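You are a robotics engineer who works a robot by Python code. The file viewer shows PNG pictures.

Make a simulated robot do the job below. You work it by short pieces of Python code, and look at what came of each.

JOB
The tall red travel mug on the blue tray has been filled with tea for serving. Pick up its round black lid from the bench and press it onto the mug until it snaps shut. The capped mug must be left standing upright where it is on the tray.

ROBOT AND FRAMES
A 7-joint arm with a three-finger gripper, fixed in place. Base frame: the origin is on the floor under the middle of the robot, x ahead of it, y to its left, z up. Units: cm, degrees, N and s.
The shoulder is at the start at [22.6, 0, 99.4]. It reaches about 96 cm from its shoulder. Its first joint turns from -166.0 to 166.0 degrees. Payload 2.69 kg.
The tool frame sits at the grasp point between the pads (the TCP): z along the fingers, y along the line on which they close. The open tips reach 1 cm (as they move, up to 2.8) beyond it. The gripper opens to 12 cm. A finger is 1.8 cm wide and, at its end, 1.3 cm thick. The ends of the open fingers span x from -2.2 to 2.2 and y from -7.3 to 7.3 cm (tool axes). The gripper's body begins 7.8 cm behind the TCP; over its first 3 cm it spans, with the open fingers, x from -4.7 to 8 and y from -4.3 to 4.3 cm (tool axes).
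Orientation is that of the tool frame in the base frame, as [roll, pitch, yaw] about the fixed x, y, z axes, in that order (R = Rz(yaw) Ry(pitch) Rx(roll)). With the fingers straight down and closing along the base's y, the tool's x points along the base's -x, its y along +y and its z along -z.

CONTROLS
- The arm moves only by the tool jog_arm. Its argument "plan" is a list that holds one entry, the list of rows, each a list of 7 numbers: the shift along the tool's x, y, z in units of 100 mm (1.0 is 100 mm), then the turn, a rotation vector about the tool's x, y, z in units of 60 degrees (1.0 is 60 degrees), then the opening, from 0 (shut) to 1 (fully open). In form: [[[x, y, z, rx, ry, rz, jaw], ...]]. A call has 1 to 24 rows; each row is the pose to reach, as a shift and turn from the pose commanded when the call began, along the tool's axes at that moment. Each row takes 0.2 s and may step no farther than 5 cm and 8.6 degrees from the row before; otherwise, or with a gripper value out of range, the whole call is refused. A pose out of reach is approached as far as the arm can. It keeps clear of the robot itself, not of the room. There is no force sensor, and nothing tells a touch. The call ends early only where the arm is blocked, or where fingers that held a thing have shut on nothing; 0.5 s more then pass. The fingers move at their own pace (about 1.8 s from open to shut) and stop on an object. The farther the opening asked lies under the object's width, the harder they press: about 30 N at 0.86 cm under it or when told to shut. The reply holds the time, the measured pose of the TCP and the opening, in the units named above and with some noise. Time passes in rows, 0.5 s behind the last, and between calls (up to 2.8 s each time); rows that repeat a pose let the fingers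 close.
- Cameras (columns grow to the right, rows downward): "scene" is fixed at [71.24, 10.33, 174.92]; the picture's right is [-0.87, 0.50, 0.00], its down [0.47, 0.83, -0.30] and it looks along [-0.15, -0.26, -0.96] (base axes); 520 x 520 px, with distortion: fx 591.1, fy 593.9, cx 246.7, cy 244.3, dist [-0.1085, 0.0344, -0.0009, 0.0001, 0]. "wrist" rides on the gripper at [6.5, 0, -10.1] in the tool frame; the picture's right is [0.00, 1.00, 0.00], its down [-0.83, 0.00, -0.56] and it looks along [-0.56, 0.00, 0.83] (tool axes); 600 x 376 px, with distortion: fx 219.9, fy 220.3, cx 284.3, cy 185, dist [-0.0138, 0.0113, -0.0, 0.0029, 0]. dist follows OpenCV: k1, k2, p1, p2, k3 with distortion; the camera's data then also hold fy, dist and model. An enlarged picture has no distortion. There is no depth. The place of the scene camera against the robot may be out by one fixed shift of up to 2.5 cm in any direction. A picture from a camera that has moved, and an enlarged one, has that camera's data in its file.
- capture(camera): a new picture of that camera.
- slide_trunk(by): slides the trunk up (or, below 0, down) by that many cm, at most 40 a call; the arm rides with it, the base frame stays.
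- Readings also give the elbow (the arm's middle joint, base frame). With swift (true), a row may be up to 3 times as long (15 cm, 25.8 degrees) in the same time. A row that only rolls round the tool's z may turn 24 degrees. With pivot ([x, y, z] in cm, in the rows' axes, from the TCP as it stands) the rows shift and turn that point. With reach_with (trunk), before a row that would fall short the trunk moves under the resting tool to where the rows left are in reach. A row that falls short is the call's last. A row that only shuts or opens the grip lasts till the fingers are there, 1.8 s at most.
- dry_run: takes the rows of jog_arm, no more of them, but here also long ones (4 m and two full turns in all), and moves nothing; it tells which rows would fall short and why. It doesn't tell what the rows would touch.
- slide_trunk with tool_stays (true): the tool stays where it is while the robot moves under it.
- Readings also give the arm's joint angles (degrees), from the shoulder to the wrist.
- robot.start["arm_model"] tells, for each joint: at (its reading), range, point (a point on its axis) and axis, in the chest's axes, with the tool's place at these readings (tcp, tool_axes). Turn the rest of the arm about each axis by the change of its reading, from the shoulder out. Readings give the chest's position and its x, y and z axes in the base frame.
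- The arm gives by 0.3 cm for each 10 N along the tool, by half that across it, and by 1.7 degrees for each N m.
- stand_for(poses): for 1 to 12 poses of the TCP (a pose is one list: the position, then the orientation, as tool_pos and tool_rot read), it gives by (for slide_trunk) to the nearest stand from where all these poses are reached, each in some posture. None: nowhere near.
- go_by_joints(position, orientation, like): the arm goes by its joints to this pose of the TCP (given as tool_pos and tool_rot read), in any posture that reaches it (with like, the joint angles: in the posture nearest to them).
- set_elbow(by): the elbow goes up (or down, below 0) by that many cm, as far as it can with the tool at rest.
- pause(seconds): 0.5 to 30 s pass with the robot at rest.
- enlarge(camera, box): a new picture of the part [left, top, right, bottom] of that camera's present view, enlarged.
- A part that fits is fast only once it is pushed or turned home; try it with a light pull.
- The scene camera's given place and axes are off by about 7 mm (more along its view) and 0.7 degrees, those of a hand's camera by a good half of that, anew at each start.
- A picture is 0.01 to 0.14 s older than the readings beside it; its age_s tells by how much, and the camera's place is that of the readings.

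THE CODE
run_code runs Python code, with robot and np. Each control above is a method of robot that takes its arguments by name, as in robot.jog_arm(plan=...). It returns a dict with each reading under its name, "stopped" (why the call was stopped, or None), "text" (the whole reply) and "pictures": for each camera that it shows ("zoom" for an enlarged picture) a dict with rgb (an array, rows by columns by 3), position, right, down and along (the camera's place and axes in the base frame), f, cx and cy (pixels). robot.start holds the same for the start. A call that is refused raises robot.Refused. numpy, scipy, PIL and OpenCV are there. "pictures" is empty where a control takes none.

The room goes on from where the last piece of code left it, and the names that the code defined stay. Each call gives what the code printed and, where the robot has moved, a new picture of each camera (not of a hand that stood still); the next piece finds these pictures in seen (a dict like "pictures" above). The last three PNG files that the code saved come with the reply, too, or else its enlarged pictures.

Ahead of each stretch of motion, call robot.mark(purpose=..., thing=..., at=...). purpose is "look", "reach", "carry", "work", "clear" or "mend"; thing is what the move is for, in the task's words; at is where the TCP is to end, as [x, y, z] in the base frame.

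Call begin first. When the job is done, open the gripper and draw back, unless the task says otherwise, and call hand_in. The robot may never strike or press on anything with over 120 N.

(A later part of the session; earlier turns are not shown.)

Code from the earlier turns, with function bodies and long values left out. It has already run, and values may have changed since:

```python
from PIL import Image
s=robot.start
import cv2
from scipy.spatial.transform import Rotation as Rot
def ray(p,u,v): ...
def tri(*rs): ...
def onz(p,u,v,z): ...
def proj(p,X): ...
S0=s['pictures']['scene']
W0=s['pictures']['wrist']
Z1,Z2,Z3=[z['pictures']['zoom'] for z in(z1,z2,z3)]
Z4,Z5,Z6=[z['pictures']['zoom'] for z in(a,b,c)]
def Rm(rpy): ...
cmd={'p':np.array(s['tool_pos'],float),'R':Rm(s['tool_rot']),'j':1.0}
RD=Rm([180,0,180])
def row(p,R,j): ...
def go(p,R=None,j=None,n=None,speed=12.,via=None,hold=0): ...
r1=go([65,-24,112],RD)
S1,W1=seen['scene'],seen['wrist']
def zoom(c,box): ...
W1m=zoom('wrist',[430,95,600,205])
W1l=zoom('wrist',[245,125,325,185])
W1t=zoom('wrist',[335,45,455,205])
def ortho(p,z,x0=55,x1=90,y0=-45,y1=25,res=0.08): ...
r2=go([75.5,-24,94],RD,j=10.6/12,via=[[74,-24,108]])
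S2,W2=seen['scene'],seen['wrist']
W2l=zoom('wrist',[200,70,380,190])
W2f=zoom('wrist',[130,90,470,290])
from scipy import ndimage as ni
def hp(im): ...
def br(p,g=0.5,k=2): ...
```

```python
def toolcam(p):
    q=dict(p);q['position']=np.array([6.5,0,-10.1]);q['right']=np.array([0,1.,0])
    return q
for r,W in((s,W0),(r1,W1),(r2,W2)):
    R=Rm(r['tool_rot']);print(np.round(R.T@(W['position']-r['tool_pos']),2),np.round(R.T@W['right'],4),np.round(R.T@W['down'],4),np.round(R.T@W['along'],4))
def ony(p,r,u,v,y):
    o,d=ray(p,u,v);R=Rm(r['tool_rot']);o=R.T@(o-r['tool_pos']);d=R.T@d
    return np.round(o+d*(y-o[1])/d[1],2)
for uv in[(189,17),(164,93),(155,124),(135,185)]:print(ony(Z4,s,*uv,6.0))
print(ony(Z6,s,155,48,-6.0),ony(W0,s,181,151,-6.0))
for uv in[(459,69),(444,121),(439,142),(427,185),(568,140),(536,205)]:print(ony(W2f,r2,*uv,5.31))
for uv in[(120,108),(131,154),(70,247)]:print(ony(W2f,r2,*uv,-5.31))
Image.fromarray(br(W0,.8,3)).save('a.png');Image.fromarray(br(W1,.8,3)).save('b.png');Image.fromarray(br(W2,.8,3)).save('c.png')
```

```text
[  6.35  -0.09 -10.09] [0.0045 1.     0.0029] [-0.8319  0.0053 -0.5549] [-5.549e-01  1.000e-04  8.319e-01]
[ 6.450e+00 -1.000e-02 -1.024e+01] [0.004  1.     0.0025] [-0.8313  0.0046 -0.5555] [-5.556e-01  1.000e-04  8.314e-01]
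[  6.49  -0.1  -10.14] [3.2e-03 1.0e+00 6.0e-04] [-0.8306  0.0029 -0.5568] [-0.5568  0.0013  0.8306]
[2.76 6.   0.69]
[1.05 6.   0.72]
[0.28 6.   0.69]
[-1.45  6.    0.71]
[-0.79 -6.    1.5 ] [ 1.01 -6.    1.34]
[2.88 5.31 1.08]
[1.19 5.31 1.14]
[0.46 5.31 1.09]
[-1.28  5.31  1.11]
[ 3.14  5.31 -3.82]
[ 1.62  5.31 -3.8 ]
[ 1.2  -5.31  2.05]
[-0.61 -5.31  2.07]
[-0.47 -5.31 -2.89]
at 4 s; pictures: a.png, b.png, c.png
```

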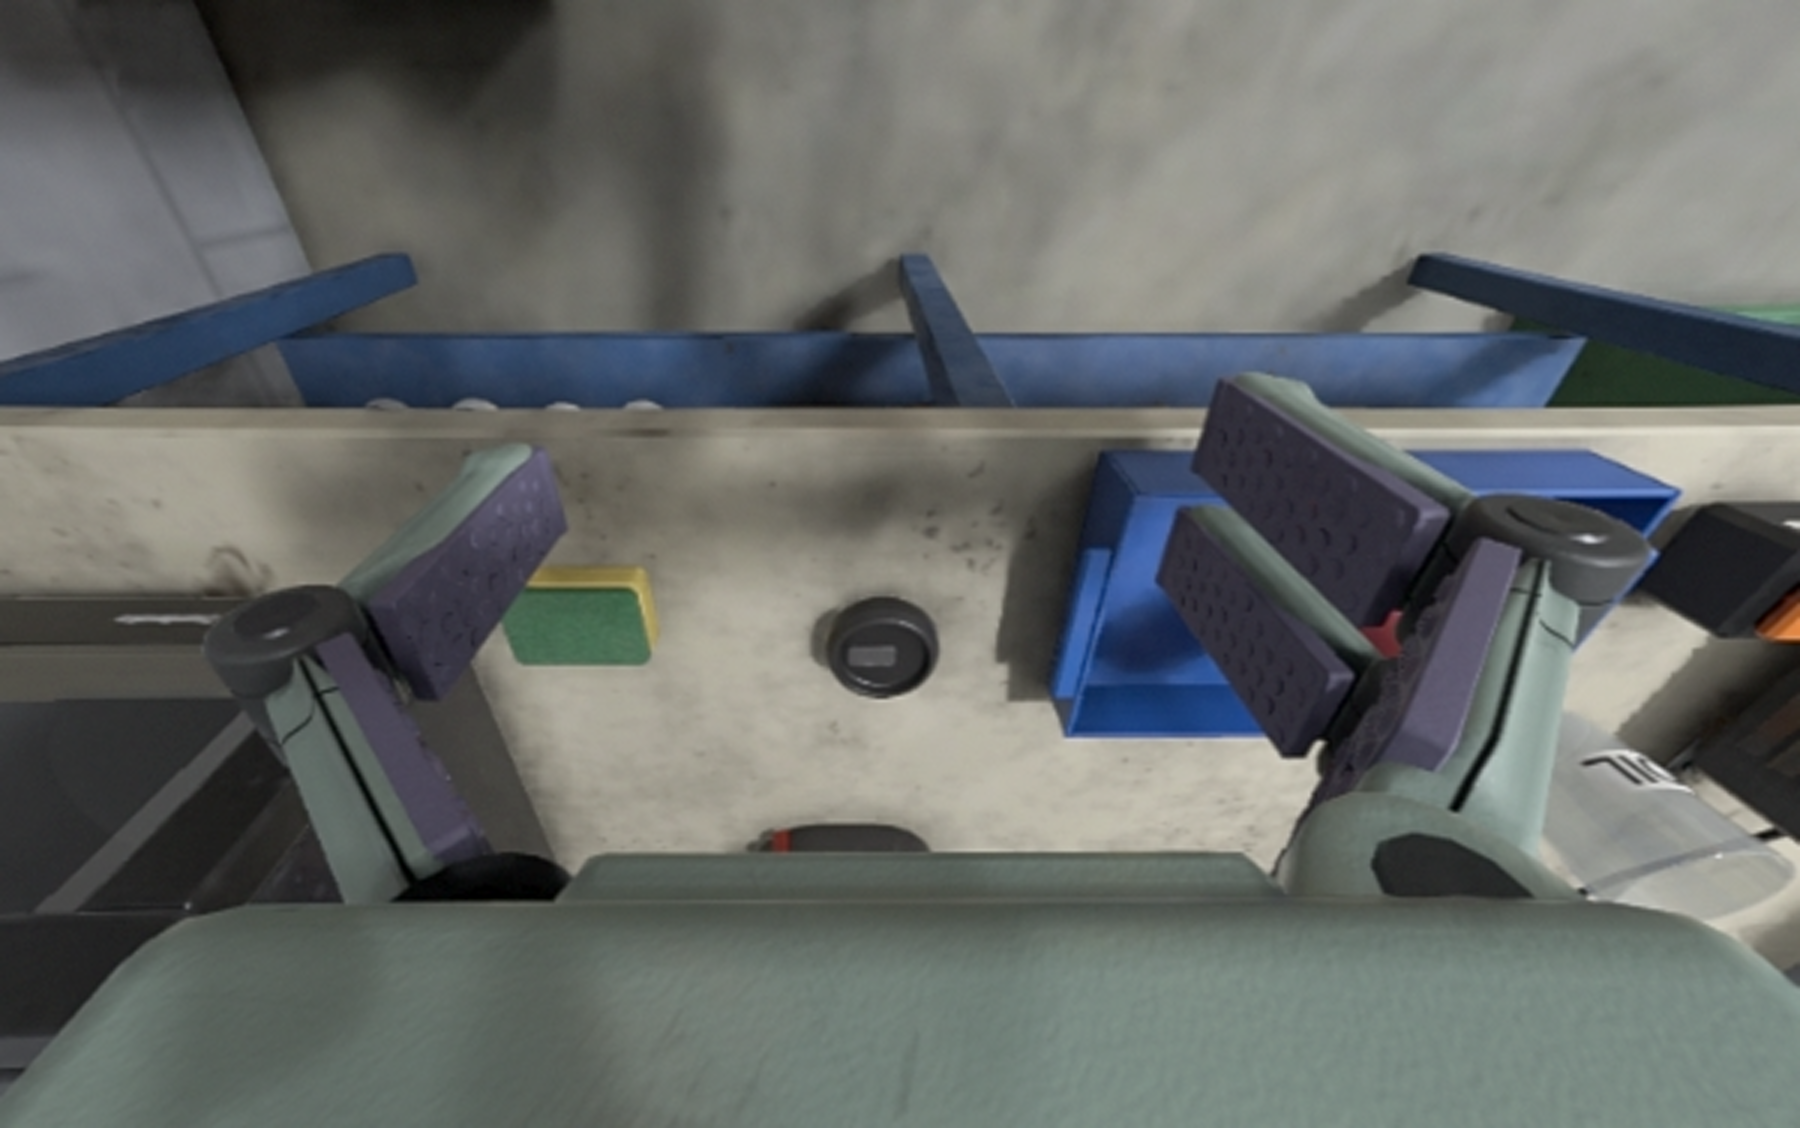

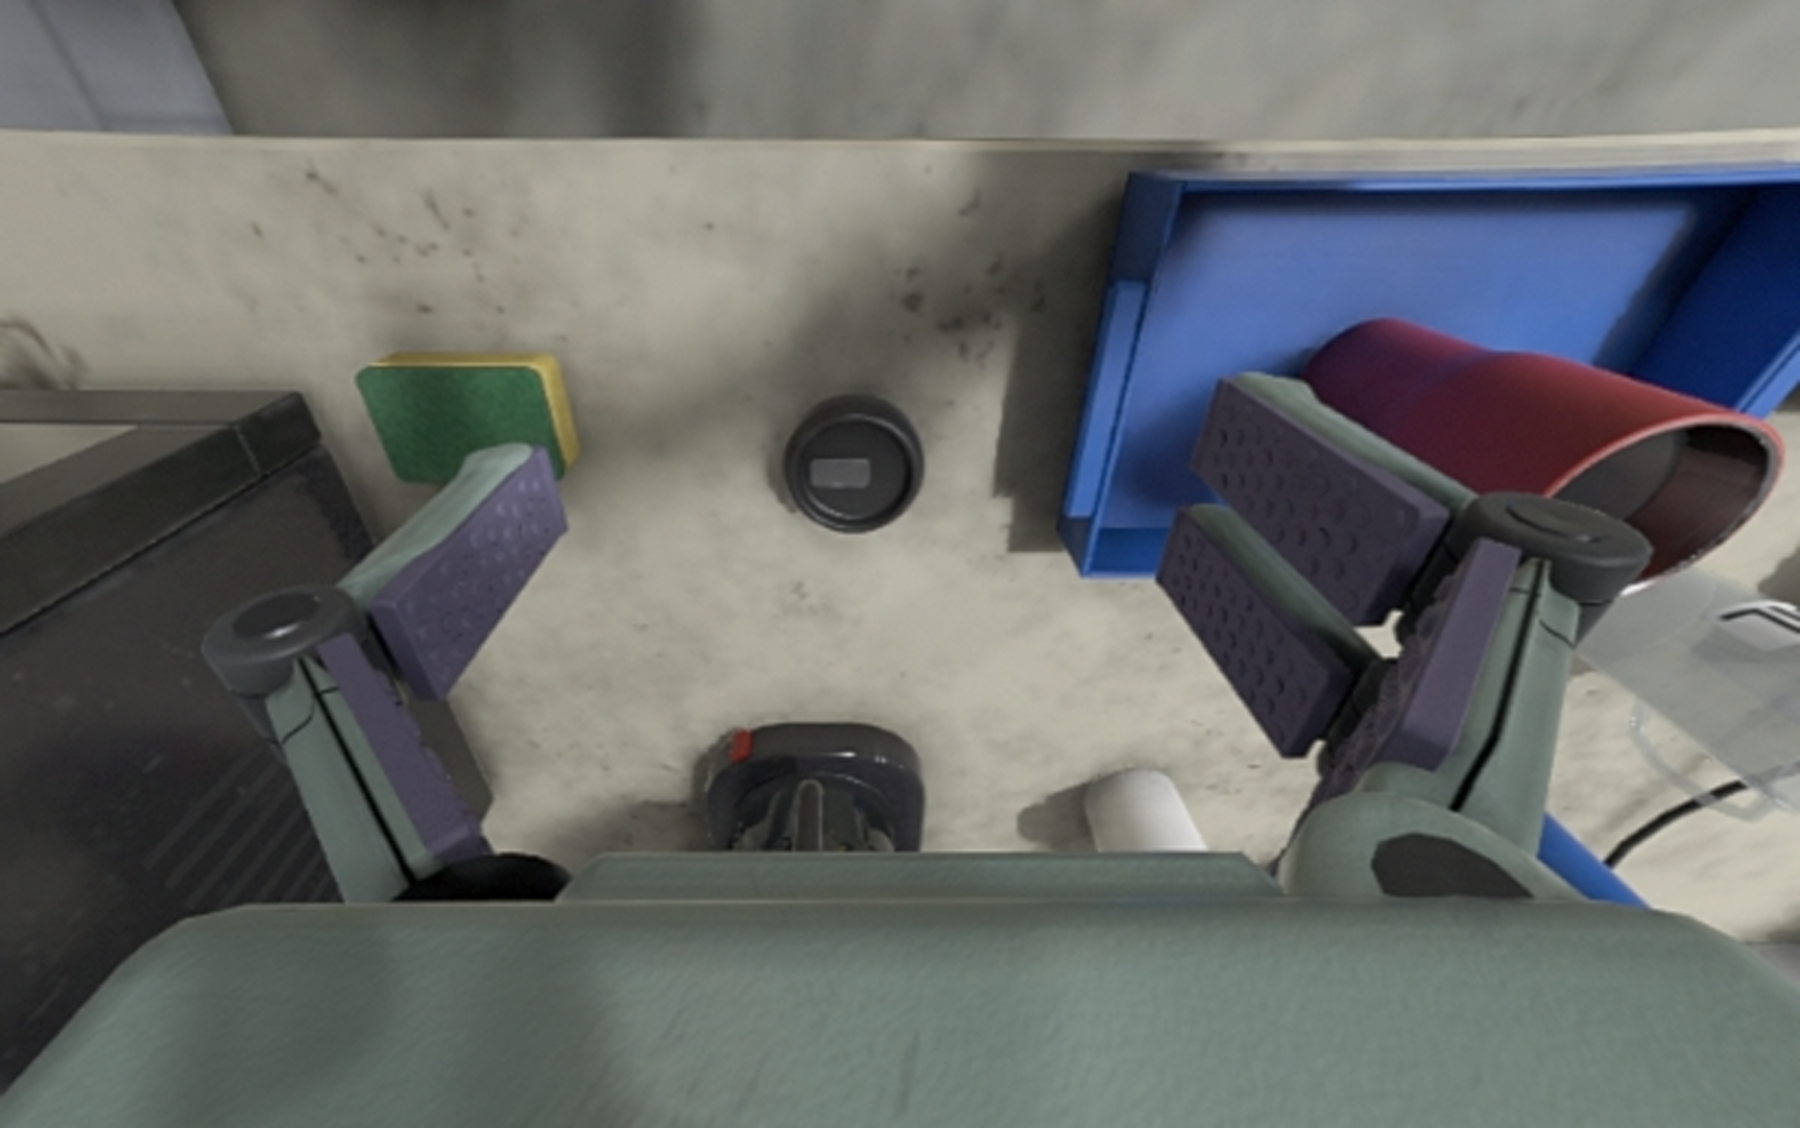

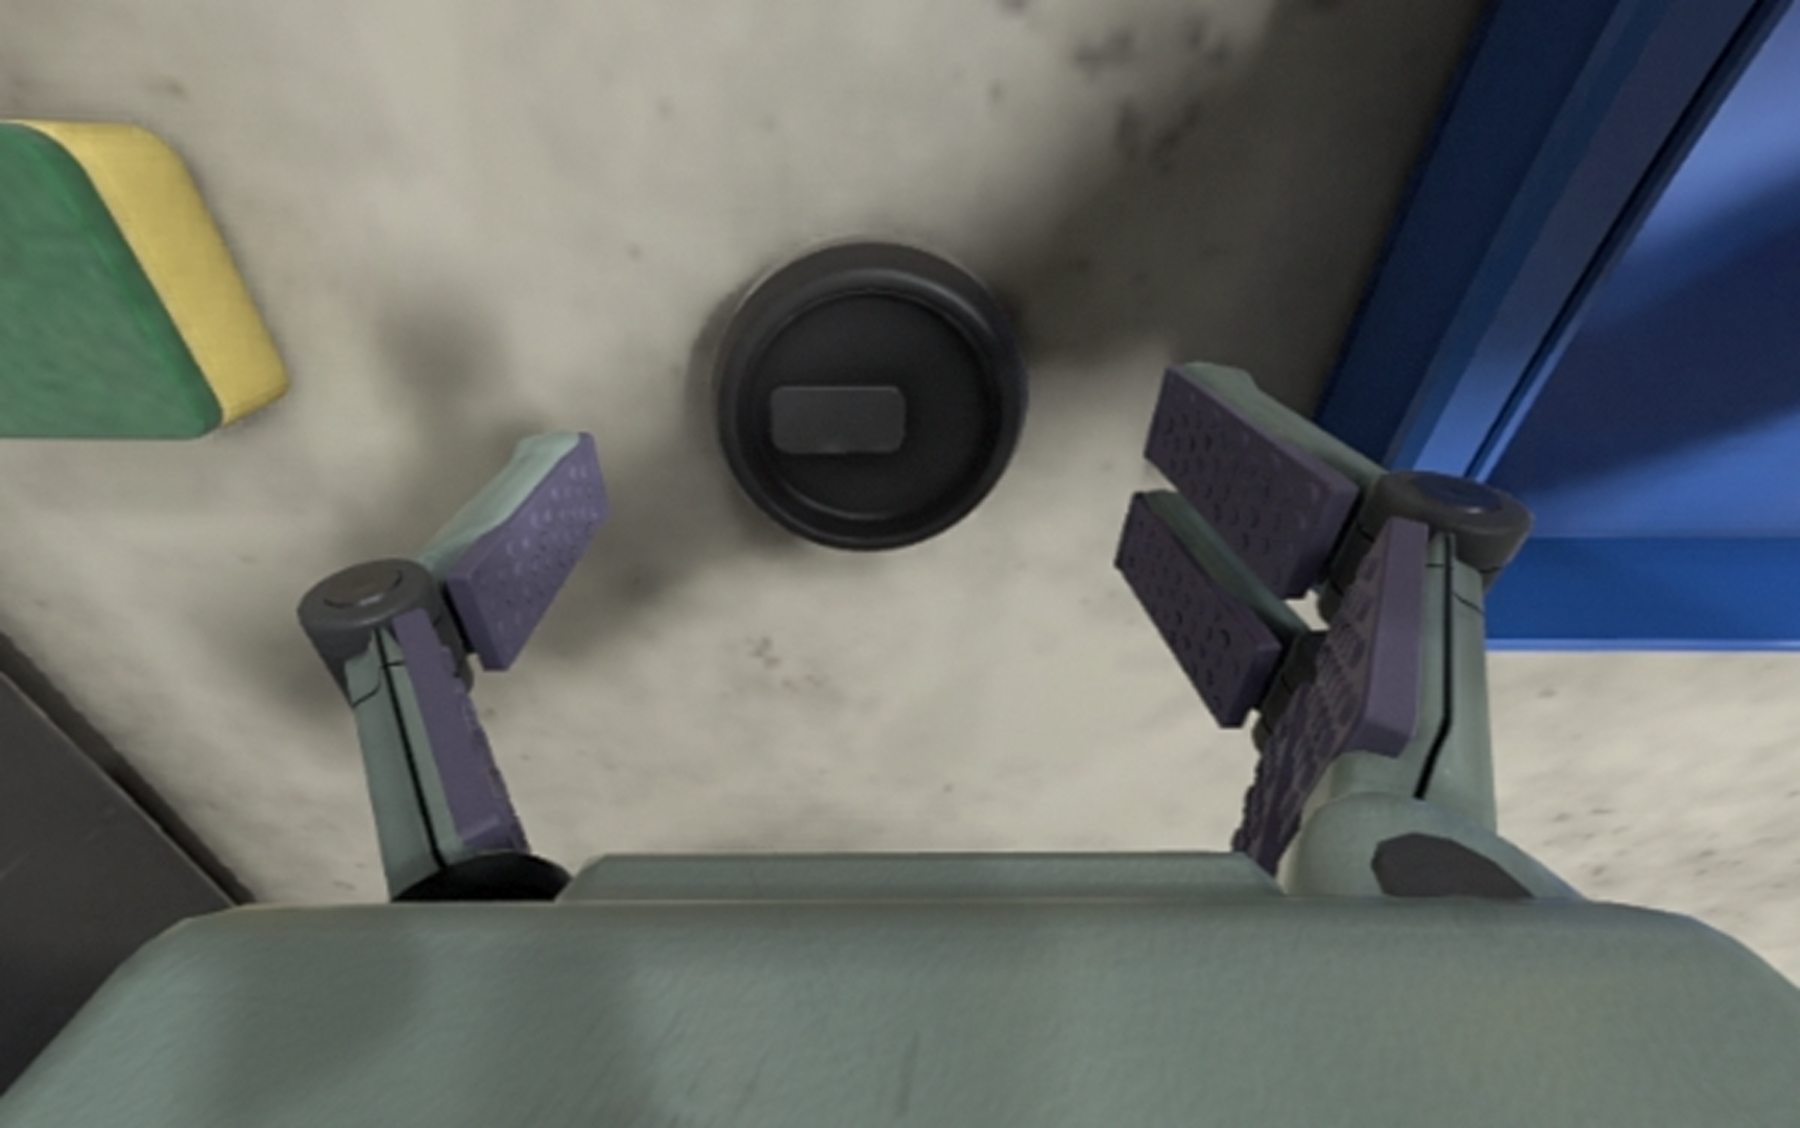

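```python
from scipy.optimize import least_squares
def t3(u,v):return ((u+.5)/3-.5,(v+.5)/3-.5)
spots=[(800,595),(912,298),(955,325),(975,350),(425,310),(420,250),(312,178),(435,205),(257,230),(708,226),(968,205),(1150,636),(1100,680),(530,745),(995,270),(365,255)]
views={'W0':W0,'W1':W1,'W2':W2,'S':S0}
obs=[] # (view,point id,(u,v))
res=.05
def hp2(im):
    g=np.log(im.astype(float).mean(2)+5);return (ni.gaussian_filter(g,2.5)-ni.gaussian_filter(g,10)).astype(np.float32)
P0=[]
for i,uv in enumerate(spots):
    X=onz(W1,*t3(*uv),85.7);P0.append(X);h=1.2;m=1.6
    T=hp2(ortho(W1,85.7,X[0]-h-1,X[0]+h+1-1e-6,X[1]-h-1,X[1]+h+1-1e-6,res))[20:-20,20:-20]
    out=[]
    obs.append(('W1',i,t3(*uv)))
    for k in('W0','W2','S'):
        c=X+(np.array([-1.2,.4,0]) if k=='S' else 0);m=.8
        I=hp2(ortho(views[k],85.7,c[0]-h-m-1,c[0]+h+m+1-1e-6,c[1]-h-m-1,c[1]+h+m+1-1e-6,res))[20:-20,20:-20]
        M=cv2.matchTemplate(I,T,cv2.TM_CCOEFF_NORMED);a,b=np.unravel_index(M.argmax(),M.shape)
        Y=c+np.array([a*res-m,b*res-m,0])
        out.append((k,round(float(M.max()),2),np.round((Y-X)[:2],2).tolist()))
        if M.max()>.72 and 0<a<M.shape[0]-1 and 0<b<M.shape[1]-1:obs.append((k,i,tuple(proj(views[k],Y)[0])))
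    print(i,np.round(X[:2],1),out)
```

```text
0 [ 86.1 -27.6] [('W0', 0.97, [-0.15, 0.05]), ('W2', 0.99, [-0.15, 0.15]), ('S', 0.98, [-1.0, 1.1])]
1 [ 66.5 -21. ] [('W0', 0.98, [-0.05, -0.05]), ('W2', 0.41, [-0.1, 0.1]), ('S', 0.99, [-1.05, 0.85])]
2 [ 67.9 -18.6] [('W0', 0.96, [-0.1, -0.05]), ('W2', 0.21, [0.3, 0.05]), ('S', 0.97, [-1.1, 0.85])]
3 [ 69.3 -17.3] [('W0', 0.96, [-0.1, -0.05]), ('W2', 0.71, [0.05, 0.05]), ('S', 0.97, [-1.1, 0.9])]
4 [ 67.2 -47. ] [('W0', 0.29, [0.5, 0.35]), ('W2', 0.0, [-0.8, -0.8]), ('S', 0.97, [-0.85, 0.95])]
5 [ 64.3 -46.2] [('W0', 0.36, [0.3, -0.45]), ('W2', 0.0, [-0.8, -0.8]), ('S', 0.98, [-0.85, 0.85])]
6 [ 61.1 -50.3] [('W0', 0.48, [-0.15, 0.2]), ('W2', 0.0, [-0.8, -0.8]), ('S', 0.93, [-0.9, 0.85])]
7 [ 62.2 -44.8] [('W0', 0.88, [0.1, 0.1]), ('W2', 0.0, [-0.8, -0.8]), ('S', 0.99, [-0.85, 0.85])]
8 [ 63.4 -54.1] [('W0', 0.94, [0.1, 0.15]), ('W2', 0.0, [-0.8, -0.8]), ('S', 0.98, [-0.8, 0.95])]
9 [ 63.1 -31.3] [('W0', 0.96, [0.05, 0.0]), ('W2', 0.0, [-0.8, -0.8]), ('S', 0.94, [-1.0, 0.8])]
10 [ 62.2 -18.5] [('W0', 0.94, [0.0, -0.1]), ('W2', 0.0, [-0.8, -0.8]), ('S', 0.93, [-1.1, 0.75])]
11 [89.7 -2.5] [('W0', 0.98, [-0.3, -0.15]), ('W2', 0.43, [0.8, 0.35]), ('S', 0.91, [-1.05, 1.2])]
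12 [94.  -5.2] [('W0', 0.94, [-0.3, -0.2]), ('W2', 0.37, [-0.6, -0.75]), ('S', 0.93, [-1.0, 1.2])]
13 [101.8 -50.6] [('W0', 0.93, [-0.25, 0.2]), ('W2', 0.77, [-0.3, 0.1]), ('S', 0.0, [-2.0, -0.4])]
14 [ 65.1 -16.8] [('W0', 0.89, [-0.05, -0.05]), ('W2', 0.23, [0.55, -0.4]), ('S', 0.89, [-1.1, 0.85])]
15 [ 64.5 -49.2] [('W0', 0.3, [0.0, -0.7]), ('W2', 0.0, [-0.8, -0.8]), ('S', 0.97, [-0.85, 0.9])]
at 4 s; pictures: none, as the robot has not moved
```

```python
def edge_refine(p,pts,nrm,chan,w=6):
    im=chan(p['rgb'].astype(float));out=[]
    for q,n in zip(pts,nrm):
        t=np.arange(-w,w+.01,.25);v=ni.map_coordinates(im,[q[1]+t*n[1],q[0]+t*n[0]],order=1)
        g=-np.gradient(ni.gaussian_filter1d(v,3));out.append(q+n*t[g.argmax()])
    return np.array(out)
red=lambda a:a[...,0]-a[...,2]
th=np.radians(np.r_[np.arange(150,375,10)])
nr=np.c_[np.cos(th),np.sin(th)]
rimS=edge_refine(Z2,np.array([254.5,259])+nr*[168,171],nr,red)
rimW=np.array([(545,152),(562,165),(572,182),(575,198),(570,224),(555,251),(530,280),(495,309)],float)
fing=[(Z4,s,(189,17),(2.15,6,1.0)),(Z4,s,(135,185),(-2.15,6,1.0)),(Z4,s,(164,93),(.42,6,1.0)),(Z4,s,(155,124),(-.42,6,1.0)),(Z6,s,(155,48),(-.87,-6,1.0)),(W0,s,t3(543,449),(.87,-6,1.0))]
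Rtc=np.array([[0.0039,1,.002],[-.8313,.0043,-.5557],[-.5557,.0005,.8313]]).T
u_,_,v_=np.linalg.svd(Rtc);Rtc=u_@v_
def adj(p,dt,dr,dtw=0,drw=(0,0,0)):
    q=dict(p);C=np.array([p['right'],p['down'],p['along']]).T
    q['position']=p['position']+C@dt+dtw;C=Rot.from_rotvec(drw,degrees=True).as_matrix()@C@Rot.from_rotvec(dr,degrees=True).as_matrix()
    q['right'],q['down'],q['along']=C.T;return q
def intool(p):
    q=dict(p);q['position']=np.array([6.5,0,-10.1]);q['right'],q['down'],q['along']=Rtc.T;return q
extra=[[('W1',W1l,(268.5,206)),('W0',Z3,(279,204)),('W2',W2l,(267.5,220)),('S',Z1,(238,224))],
 [('W1',W1t,(298,37)),('W0',Z4,(121,115)),('S',Z5,(264,20))],
 [('W1',W1t,(220,347)),('W0',Z4,(62,313)),('S',Z5,(38,148))],
 [('W0',Z4,(557,110)),('S',Z5,(476,366))]]
E0=np.array([tri(*[ray(p,*uv) for _,p,uv in e])[0] for e in extra])
def cam(x,k,p):
    if k=='S':return adj(p,x[6:9],x[9:12])
    if k is None:return adj(p,x[:3],x[3:6])
    i=12+6*int(k[1]);return adj(p,x[:3],x[3:6],x[i:i+3],x[i+3:i+6])
N=len(spots)
def f(x):
    r=[x[:3]/.4,x[3:6]/.3,x[6:9]/1.5,x[9:12]/.5]
    for i in range(3):r+=[x[12+6*i:15+6*i]/.04,x[15+6*i:18+6*i]/.07]
    zb=x[30];mug=x[31:35];P=x[35:35+2*N].reshape(-1,2);E=x[35+2*N:].reshape(-1,3)
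    C={k:cam(x,k,v) for k,v in views.items()}
    for k,i,uv in obs:r.append((proj(C[k],[*P[i],zb])[0]-uv)/.3)
    for e,X in zip(extra,E):
        for k,p,uv in e:r.append((proj(cam(x,k,p),X)[0]-uv)/1.5)
    for p,_,uv,X in fing:r.append((proj(cam(x,None,intool(p)),X)[0]-uv)/(p['f']/220*1.0))
    for k,p,pts in(('S',Z2,rimS),('W1',W1m,rimW)):
        c=cam(x,k,p);r.append([(np.linalg.norm(onz(c,*q,mug[2])[:2]-mug[:2])-mug[3])/.05 for q in pts])
    return np.concatenate(r)
x0=np.r_[np.zeros(30),85.7,70.5,4,103,4,np.array(P0)[:,:2].ravel(),E0.ravel()]
sol=least_squares(f,x0,loss='soft_l1');x=sol.x
sd=np.sqrt(np.diag(np.linalg.inv(sol.jac.T@sol.jac)))
np.set_printoptions(suppress=True,precision=2,linewidth=150)
print('rms',np.sqrt((sol.fun**2).mean()));print('wrist',x[:6],sd[:6]);print('scene',x[6:12],sd[6:12]);print(x[12:30]);print('bench,mug',x[30:35],sd[30:35]);print(x[35+2*N:].reshape(-1,3))
XC=x.copy()
c=cam(x,'W2',W2l)
for z in(86.6,87,87.4):print(z,[onz(c,*q,z) for q in[(133,190),(466,190),(300,34)]])
c=cam(x,'W0',Z3)
print('skirt bottom',onz(c,(660+550)/4,(100+250)/4,x[30]),'W2',onz(cam(x,'W2',W2l),300,25,x[30]))
print('skirt top',tri(ray(c,(660+550)/4,(197+250)/4),ray(cam(x,'W2',W2l),300,34)))
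print('far top',tri(ray(c,(650+550)/4,(895+250)/4),ray(cam(x,'W2',W2l),298,357)))
```

```text
rms 0.42293047473270534
wrist [-0.39  0.46  0.3  -0.13  0.27  0.26] [0.05 0.04 0.06 0.15 0.14 0.18]
scene [-2.4  -0.26  0.57 -0.11  0.23  0.6 ] [0.31 0.37 0.33 0.23 0.21 0.19]
[-0.02  0.    0.02  0.03 -0.01 -0.02 -0.   -0.01 -0.08 -0.    0.07  0.    0.02  0.    0.03 -0.02 -0.07  0.03]
bench,mug [ 85.91  71.22   3.78 101.53   3.96] [0.17 0.12 0.14 0.14 0.03]
[[ 76.02 -24.87  88.47]
 [ 61.37 -10.95  91.74]
 [ 81.08 -11.02  91.43]
 [ 61.27  18.65  91.18]]
86.6 [array([ 75.96, -28.43,  86.6 ]), array([ 75.96, -19.73,  86.6 ]), array([ 72.24, -24.12,  86.6 ])]
87 [array([ 75.82, -28.34,  87.  ]), array([ 75.81, -19.84,  87.  ]), array([ 72.18, -24.13,  87.  ])]
87.4 [array([ 75.67, -28.25,  87.4 ]), array([ 75.67, -19.95,  87.4 ]), array([ 72.12, -24.14,  87.4 ])]
skirt bottom [ 72.73 -24.02  85.91] W2 [ 72.15 -24.11  85.91]
skirt top (array([ 72.  , -24.15,  88.23]), [0.01, 0.01])
far top (array([ 79.54, -24.08,  89.09]), [0.04, 0.04])
at 4 s; pictures: none, as the robot has not moved
```

```python
cW0=cam(XC,'W0',Z3);cW1=cam(XC,'W1',W1l);cW2=cam(XC,'W2',W2l);cS=cam(XC,'S',Z1)
b4=lambda L:[((u+550+.5)/4-.5,(v+250+.5)/4-.5) for u,v in L]
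h2=lambda L:[((u+.5)/2-.5,(v+.5)/2-.5) for u,v in L]
circ={'bottom':[(cW0,b4([(660,99),(500,122),(400,162),(300,237),(240,320),(820,116),(920,168),(1000,236),(1050,310)])),
               (cS,h2([(520,838),(620,826),(700,788),(770,727),(820,648),(420,826)])),(cW2,h2([(600,50),(500,68),(420,108)])),(cW1,[(298,40),(240,52),(360,54)])],
      'shoulder':[(cW0,b4([(660,196),(500,218),(400,262),(300,335),(850,222),(960,275),(1050,360),(1103,510),(200,530)])),
               (cS,h2([(500,812),(600,803),(700,756),(770,683),(820,570),(400,795),(192,520),(520,207)])),(cW2,h2([(600,69),(480,92),(380,158),(720,92),(850,190),(932,385),(266,385)])),(cW1,[(298,56),(148,192),(447,190)])],
      'top':[(cW0,b4([(650,895),(500,872),(400,826),(310,745),(800,870),(920,805),(1010,715)])),(cW2,h2([(596,715),(480,692),(380,625),(720,690),(820,618)])),(cW1,[(296,331),(230,317),(370,312)]),(cS,h2([(520,214),(400,243),(300,315),(230,410),(205,510)]))]}
def g(x):
    r=[]
    for i,k in enumerate(circ):
        for c,pts in circ[k]:r+=[np.linalg.norm(onz(c,*q,x[2+2*i])[:2]-x[:2])-x[3+2*i] for q in pts]
    return r
so=least_squares(g,[76,-24.1,86.5,4.1,88,4.1,89,3.7],loss='soft_l1',f_scale=.05);print(so.x,np.std(so.fun));LX=so.x
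def drawc(im,c,ctr,z,r,col,k=2):
    t=np.linspace(0,2*np.pi,90);uv=proj(c,np.c_[ctr[0]+r*np.cos(t),ctr[1]+r*np.sin(t),np.full(90,z)])
    for q in uv:
        if np.abs(q).max()<3000:cv2.circle(im,(int(round((q[0]+.5)*k-.5)),int(round((q[1]+.5)*k-.5))),1,col,-1)
ims=[]
for c in(cW0,cW1,cW2,cS):
    im=br(c)
    for i,col in enumerate([(255,0,0),(0,255,0),(0,0,255)]):drawc(im,c,LX[:2],LX[2+2*i],LX[3+2*i],col)
    ims.append(im[:754,200:1000] if c is not cS else im[150:904,120:920])
Image.fromarray(np.vstack([np.hstack(ims[:2]),np.hstack(ims[2:])])).save('a.png')
```

```text
[ 76.07 -24.08  86.77   4.04  88.13   4.05  88.9    3.6 ] 0.07105658992952445
at 4 s; pictures: a.png
```

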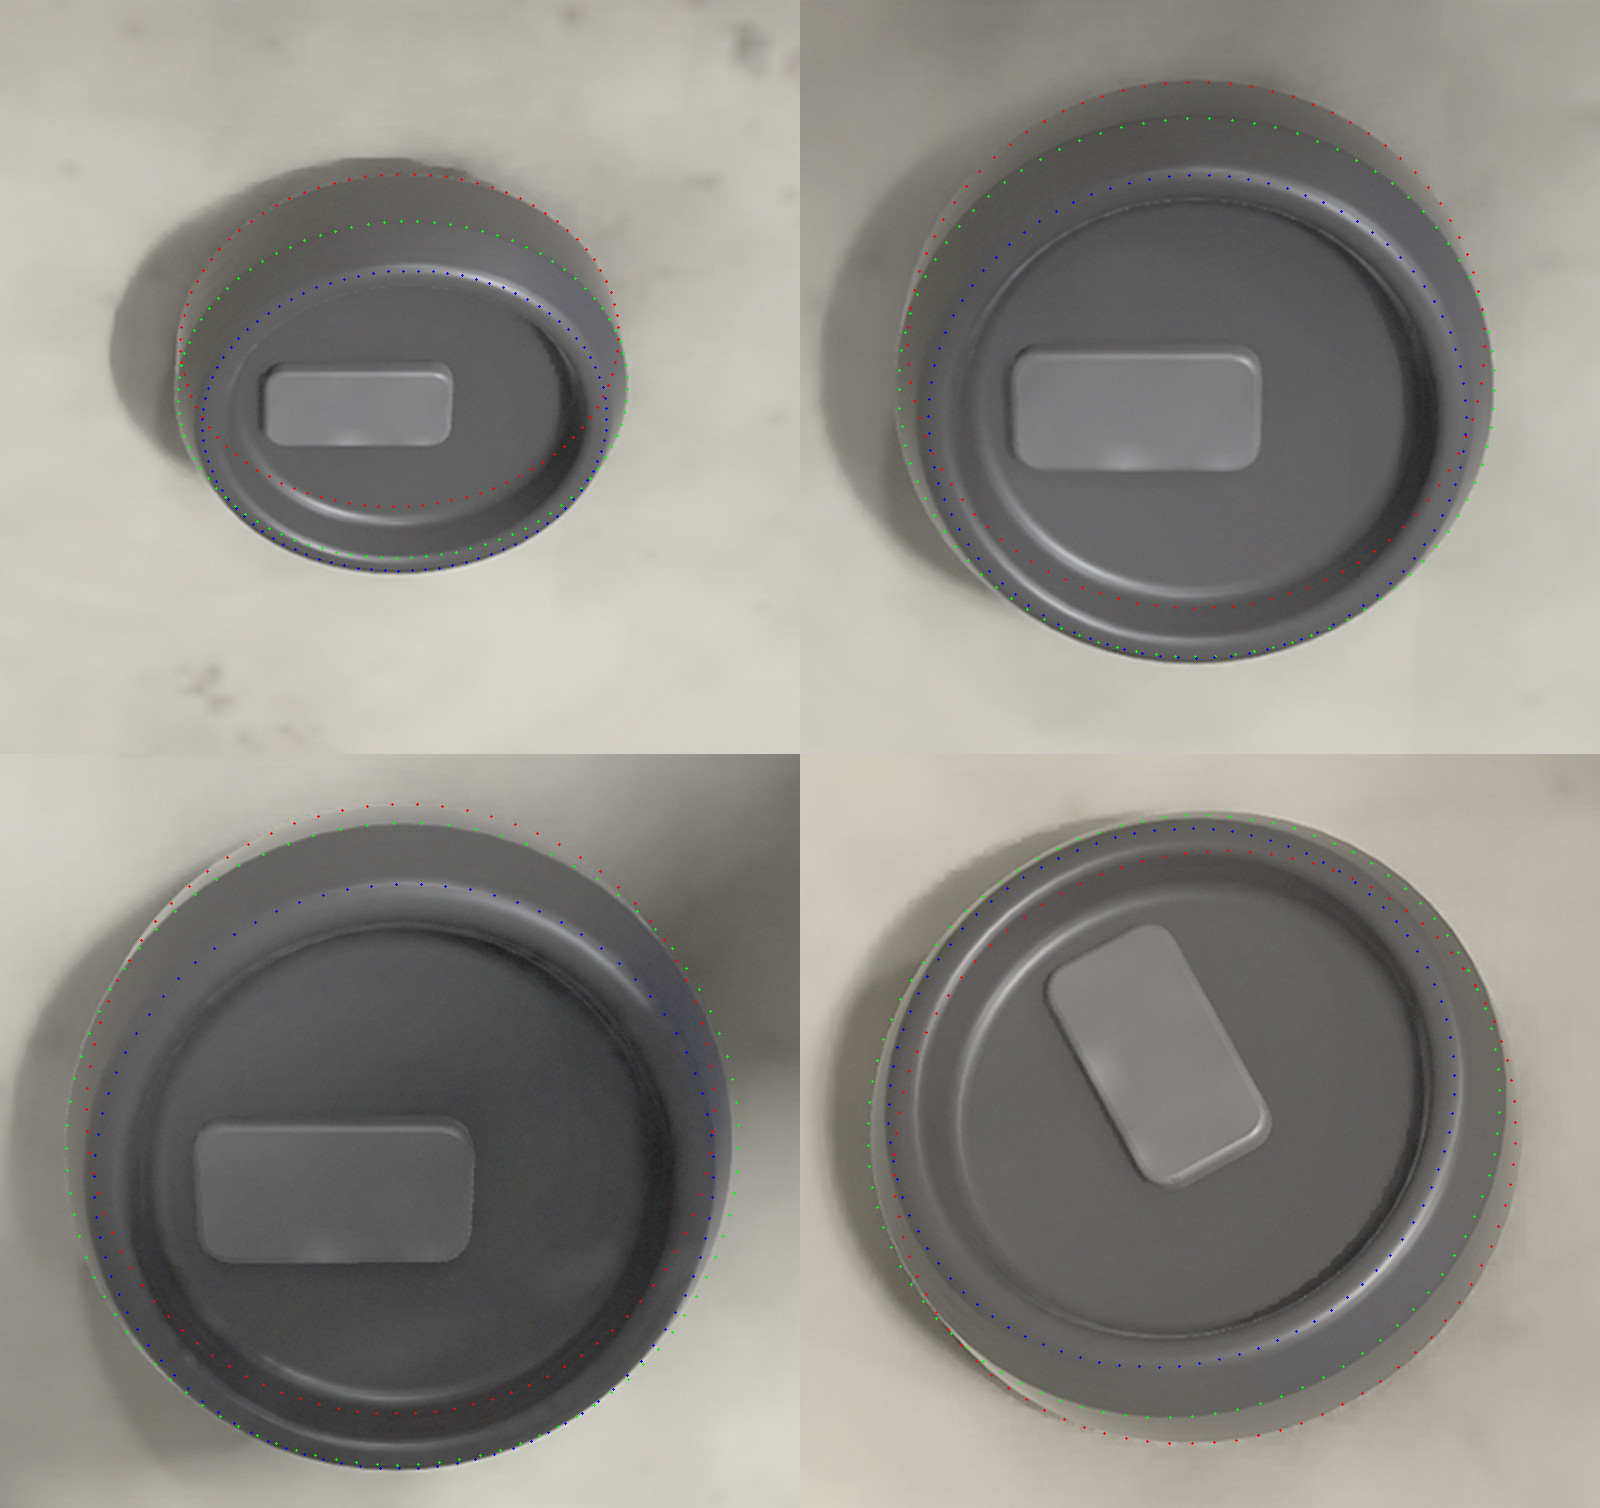

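```python
robot.mark(purpose='reach',thing='round black lid',at=[76.05,-24.05,89.1])
r3=go([76.02,-24.02,89.2],RD,j=9.3/12,n=6)
```

```text
clock: 5.9
tool_pos: [76.09, -24.15, 89.07]
tool_rot: [-179.7, -0.1, 179.8]
gripper_width: 9.39
joint angles: [-16.0, 101.3, 83.5, 78.7, 79.9, 98.2, 116.1]
elbow: [57.49, 6.45, 106.79]
joints allow a turn about the tool's z of: [50.0, -290.0]
trunk travel left (down, up): [-57.1, 4.3]
chest position: [12.53, -0.05, 99.37]
chest axes: [[1.0, 0.0, 0.0], [0.0, 1.0, 0.0], [0.0, 0.0, 1.0]] | stopped: None
at 6 s; pictures: scene, wrist
```

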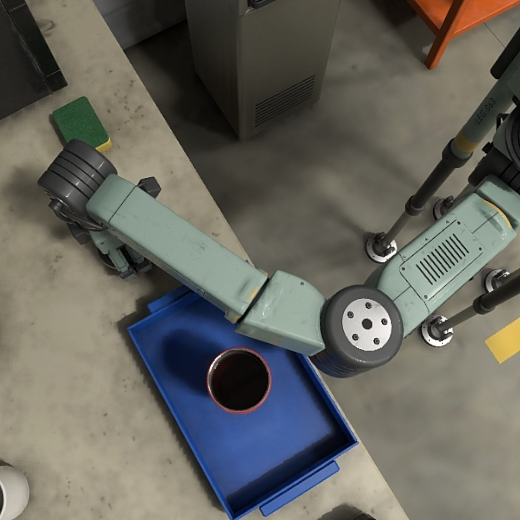

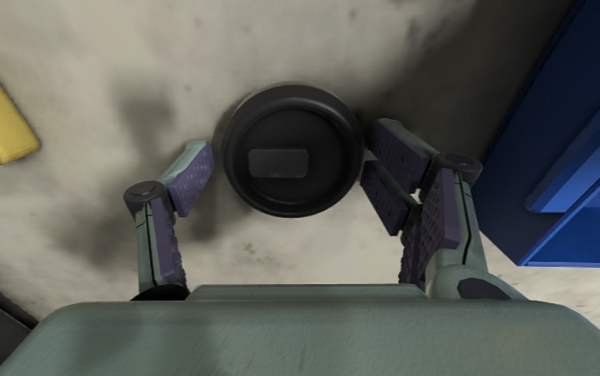

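```python
W3=seen['wrist'];W3l=zoom('wrist',[170,75,410,230])
c=cam(XC,None,W3l);im=br(c,k=3)
for i,col in enumerate([(255,0,0),(0,255,0),(0,0,255)]):drawc(im,c,LX[:2],LX[2+2*i],LX[3+2*i],col,3)
ct=cam(XC,None,intool(W3l))
for X in[(2.15,4.69,1.9),(.42,4.69,1.9),(-.42,4.69,1.9),(-2.15,4.69,1.9),(.87,-4.69,1.9),(-.87,-4.69,1.9)]:
    q=proj(ct,X)[0];cv2.circle(im,(int(q[0]*3+1),int(q[1]*3+1)),3,(255,255,0),-1)
Image.fromarray(im).save('a.png')
```

```text
at 6 s; pictures: a.png
```

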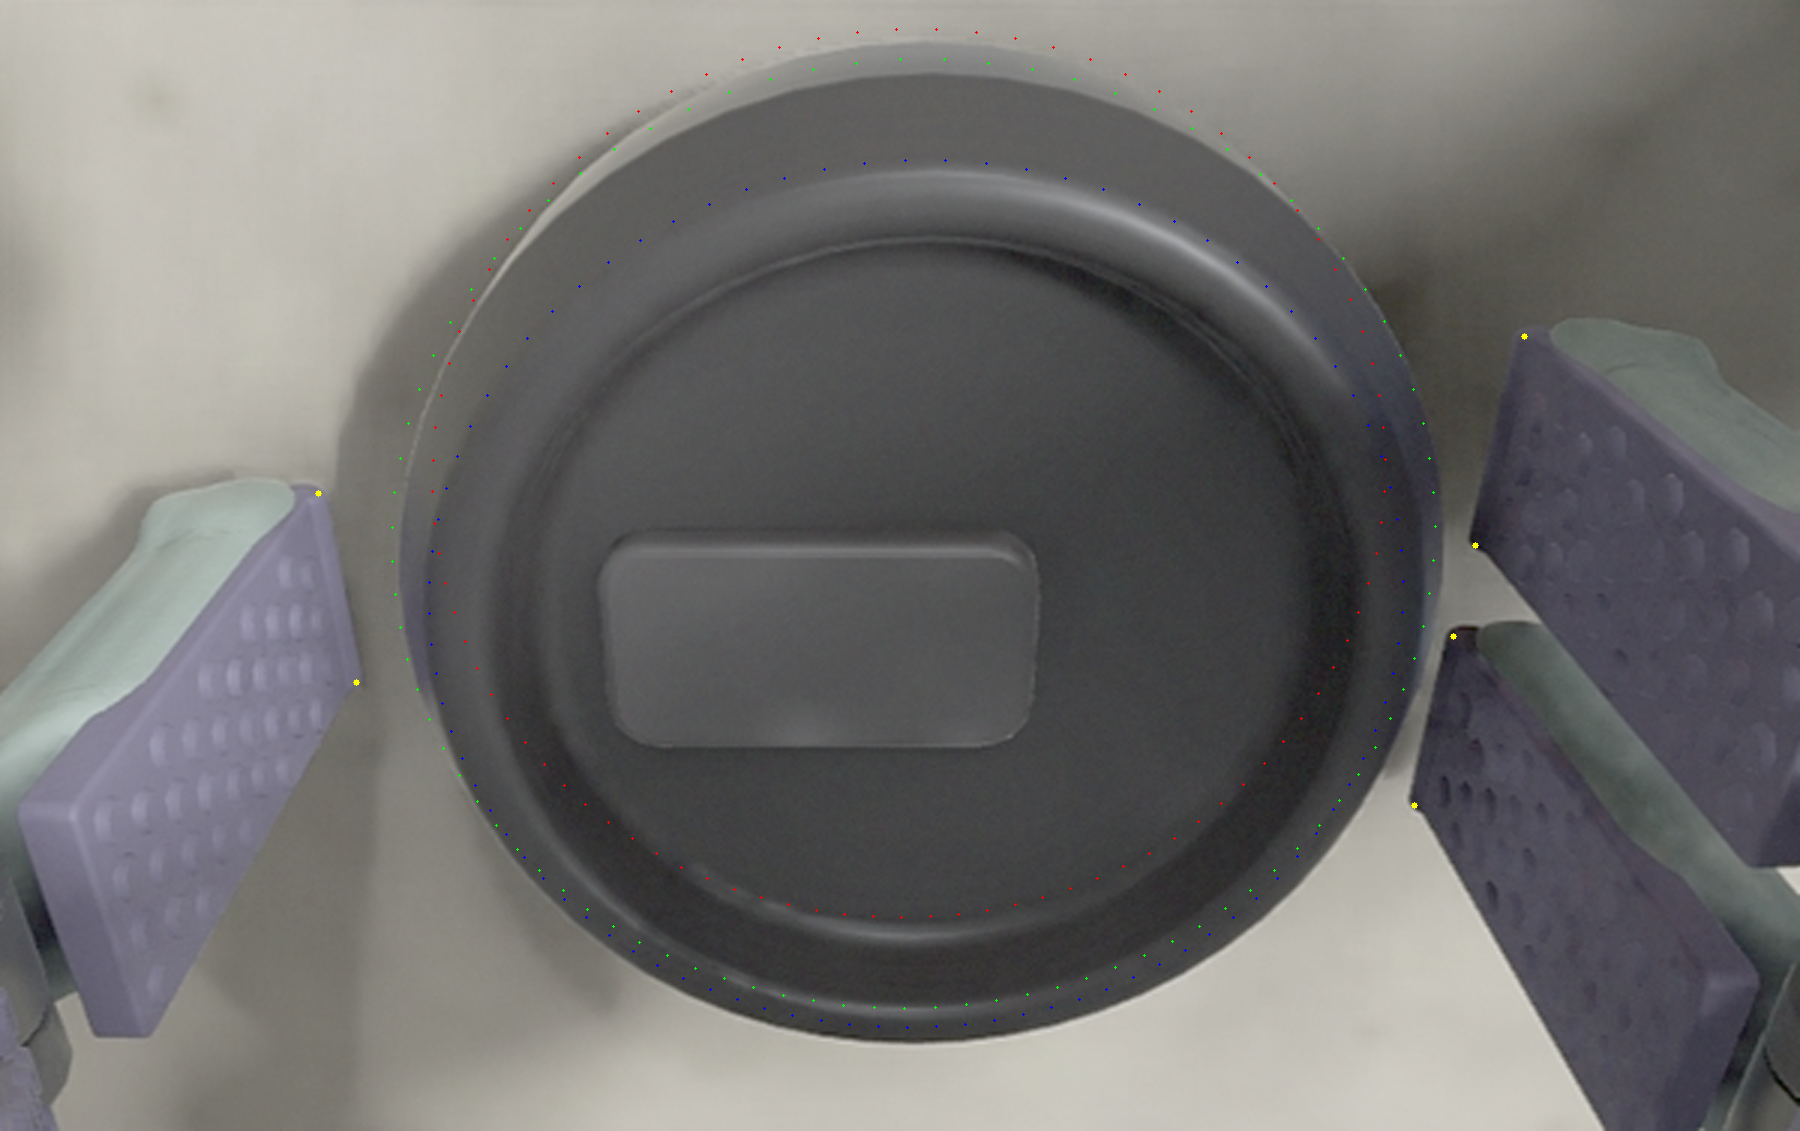

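```python
robot.mark(purpose='reach',thing='round black lid',at=[76.05,-24.05,89.1])
r4=robot.jog_arm(plan=[[[0,0,0,0,0,0,6.8/12]]]);cmd['j']=6.8/12;print(r4['text'])
W4l=zoom('wrist',[170,75,410,230])
Image.fromarray(br(W4l,k=3)).save('a.png')
```

```text
clock: 6.9
tool_pos: [76.09, -24.15, 89.08]
tool_rot: [-179.7, -0.1, 179.8]
gripper_width: 8.13
joint angles: [-16.1, 101.3, 83.5, 78.7, 79.9, 98.2, 116.1]
elbow: [57.49, 6.45, 106.79]
joints allow a turn about the tool's z of: [50.0, -290.0]
trunk travel left (down, up): [-57.1, 4.3]
chest position: [12.53, -0.05, 99.37]
chest axes: [[1.0, 0.0, 0.0], [0.0, 1.0, 0.0], [0.0, 0.0, 1.0]]
at 7 s; pictures: scene, wrist, a.png
```

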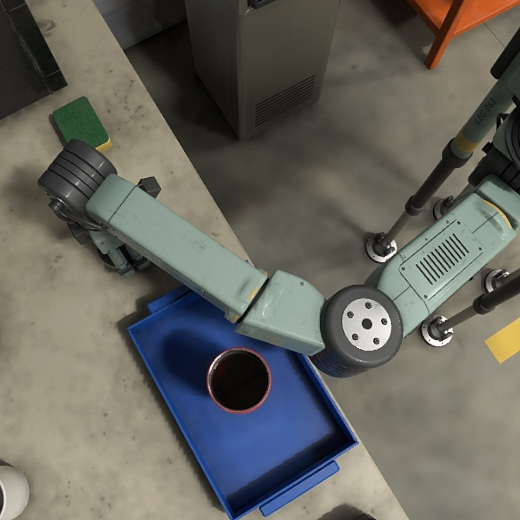

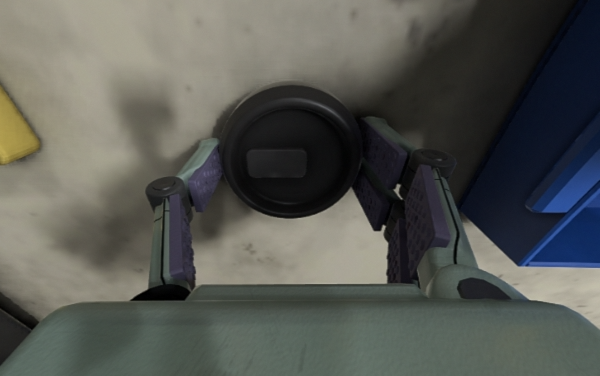

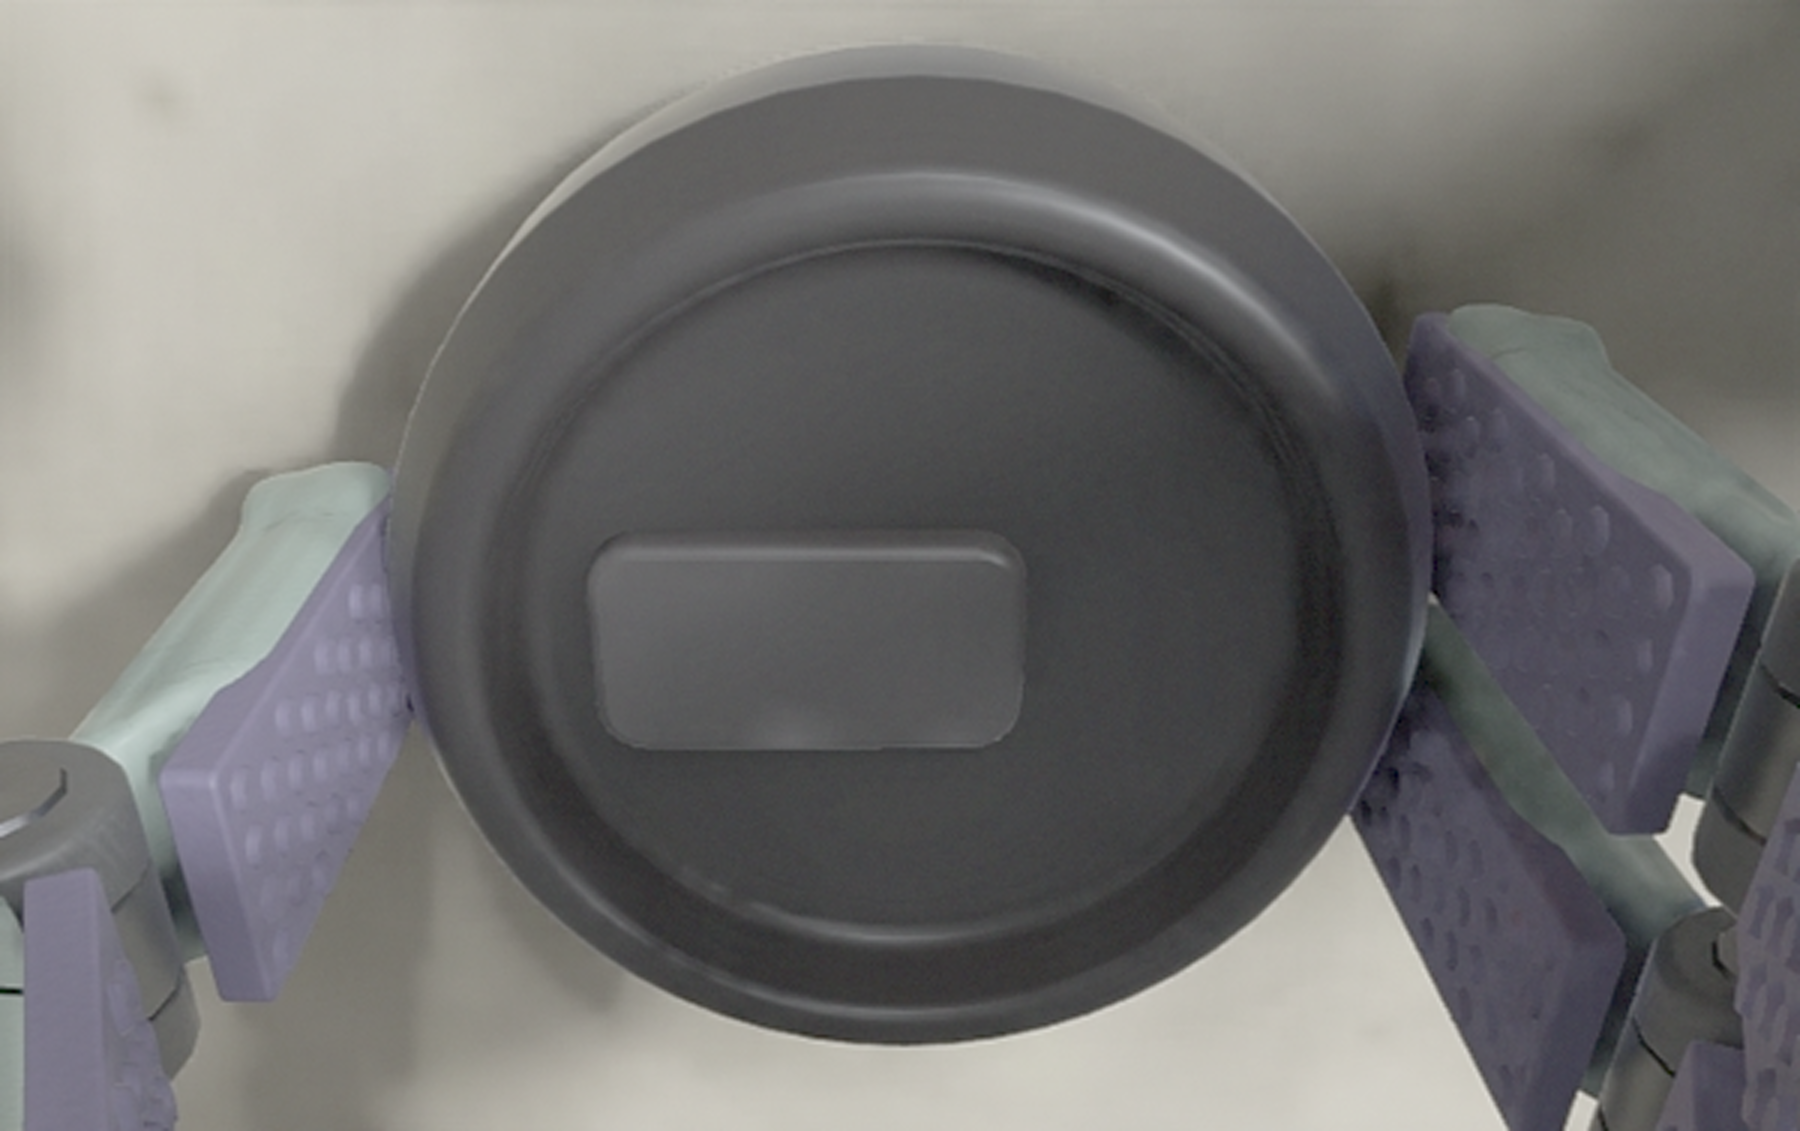

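```python
robot.mark(purpose='carry',thing='round black lid',at=[73.3,-6,111])
r5=go([73.3,-6,111],RD,via=[[76.02,-24.02,105],[76,-20,112]],speed=13)
W5m=zoom('wrist',[330,25,490,150])
W5l=zoom('wrist',[170,75,410,230])
```

```text
clock: 9.9
tool_pos: [73.3, -6.19, 111.1]
tool_rot: [-179.7, -0.1, 179.8]
gripper_width: 8.13
joint angles: [-36.0, 118.7, 69.6, 73.3, 65.4, 115.4, 131.9]
elbow: [49.63, 15.45, 117.83]
joints allow a turn about the tool's z of: [40.0, -300.0]
trunk travel left (down, up): [-57.1, 4.3]
chest position: [12.53, -0.04, 99.44]
chest axes: [[1.0, 0.0, 0.0], [0.0, 1.0, -0.0001], [0.0, 0.0001, 1.0]] | stopped: None
at 10 s; pictures: scene, wrist, 030_zoom.png, 031_zoom.png
```

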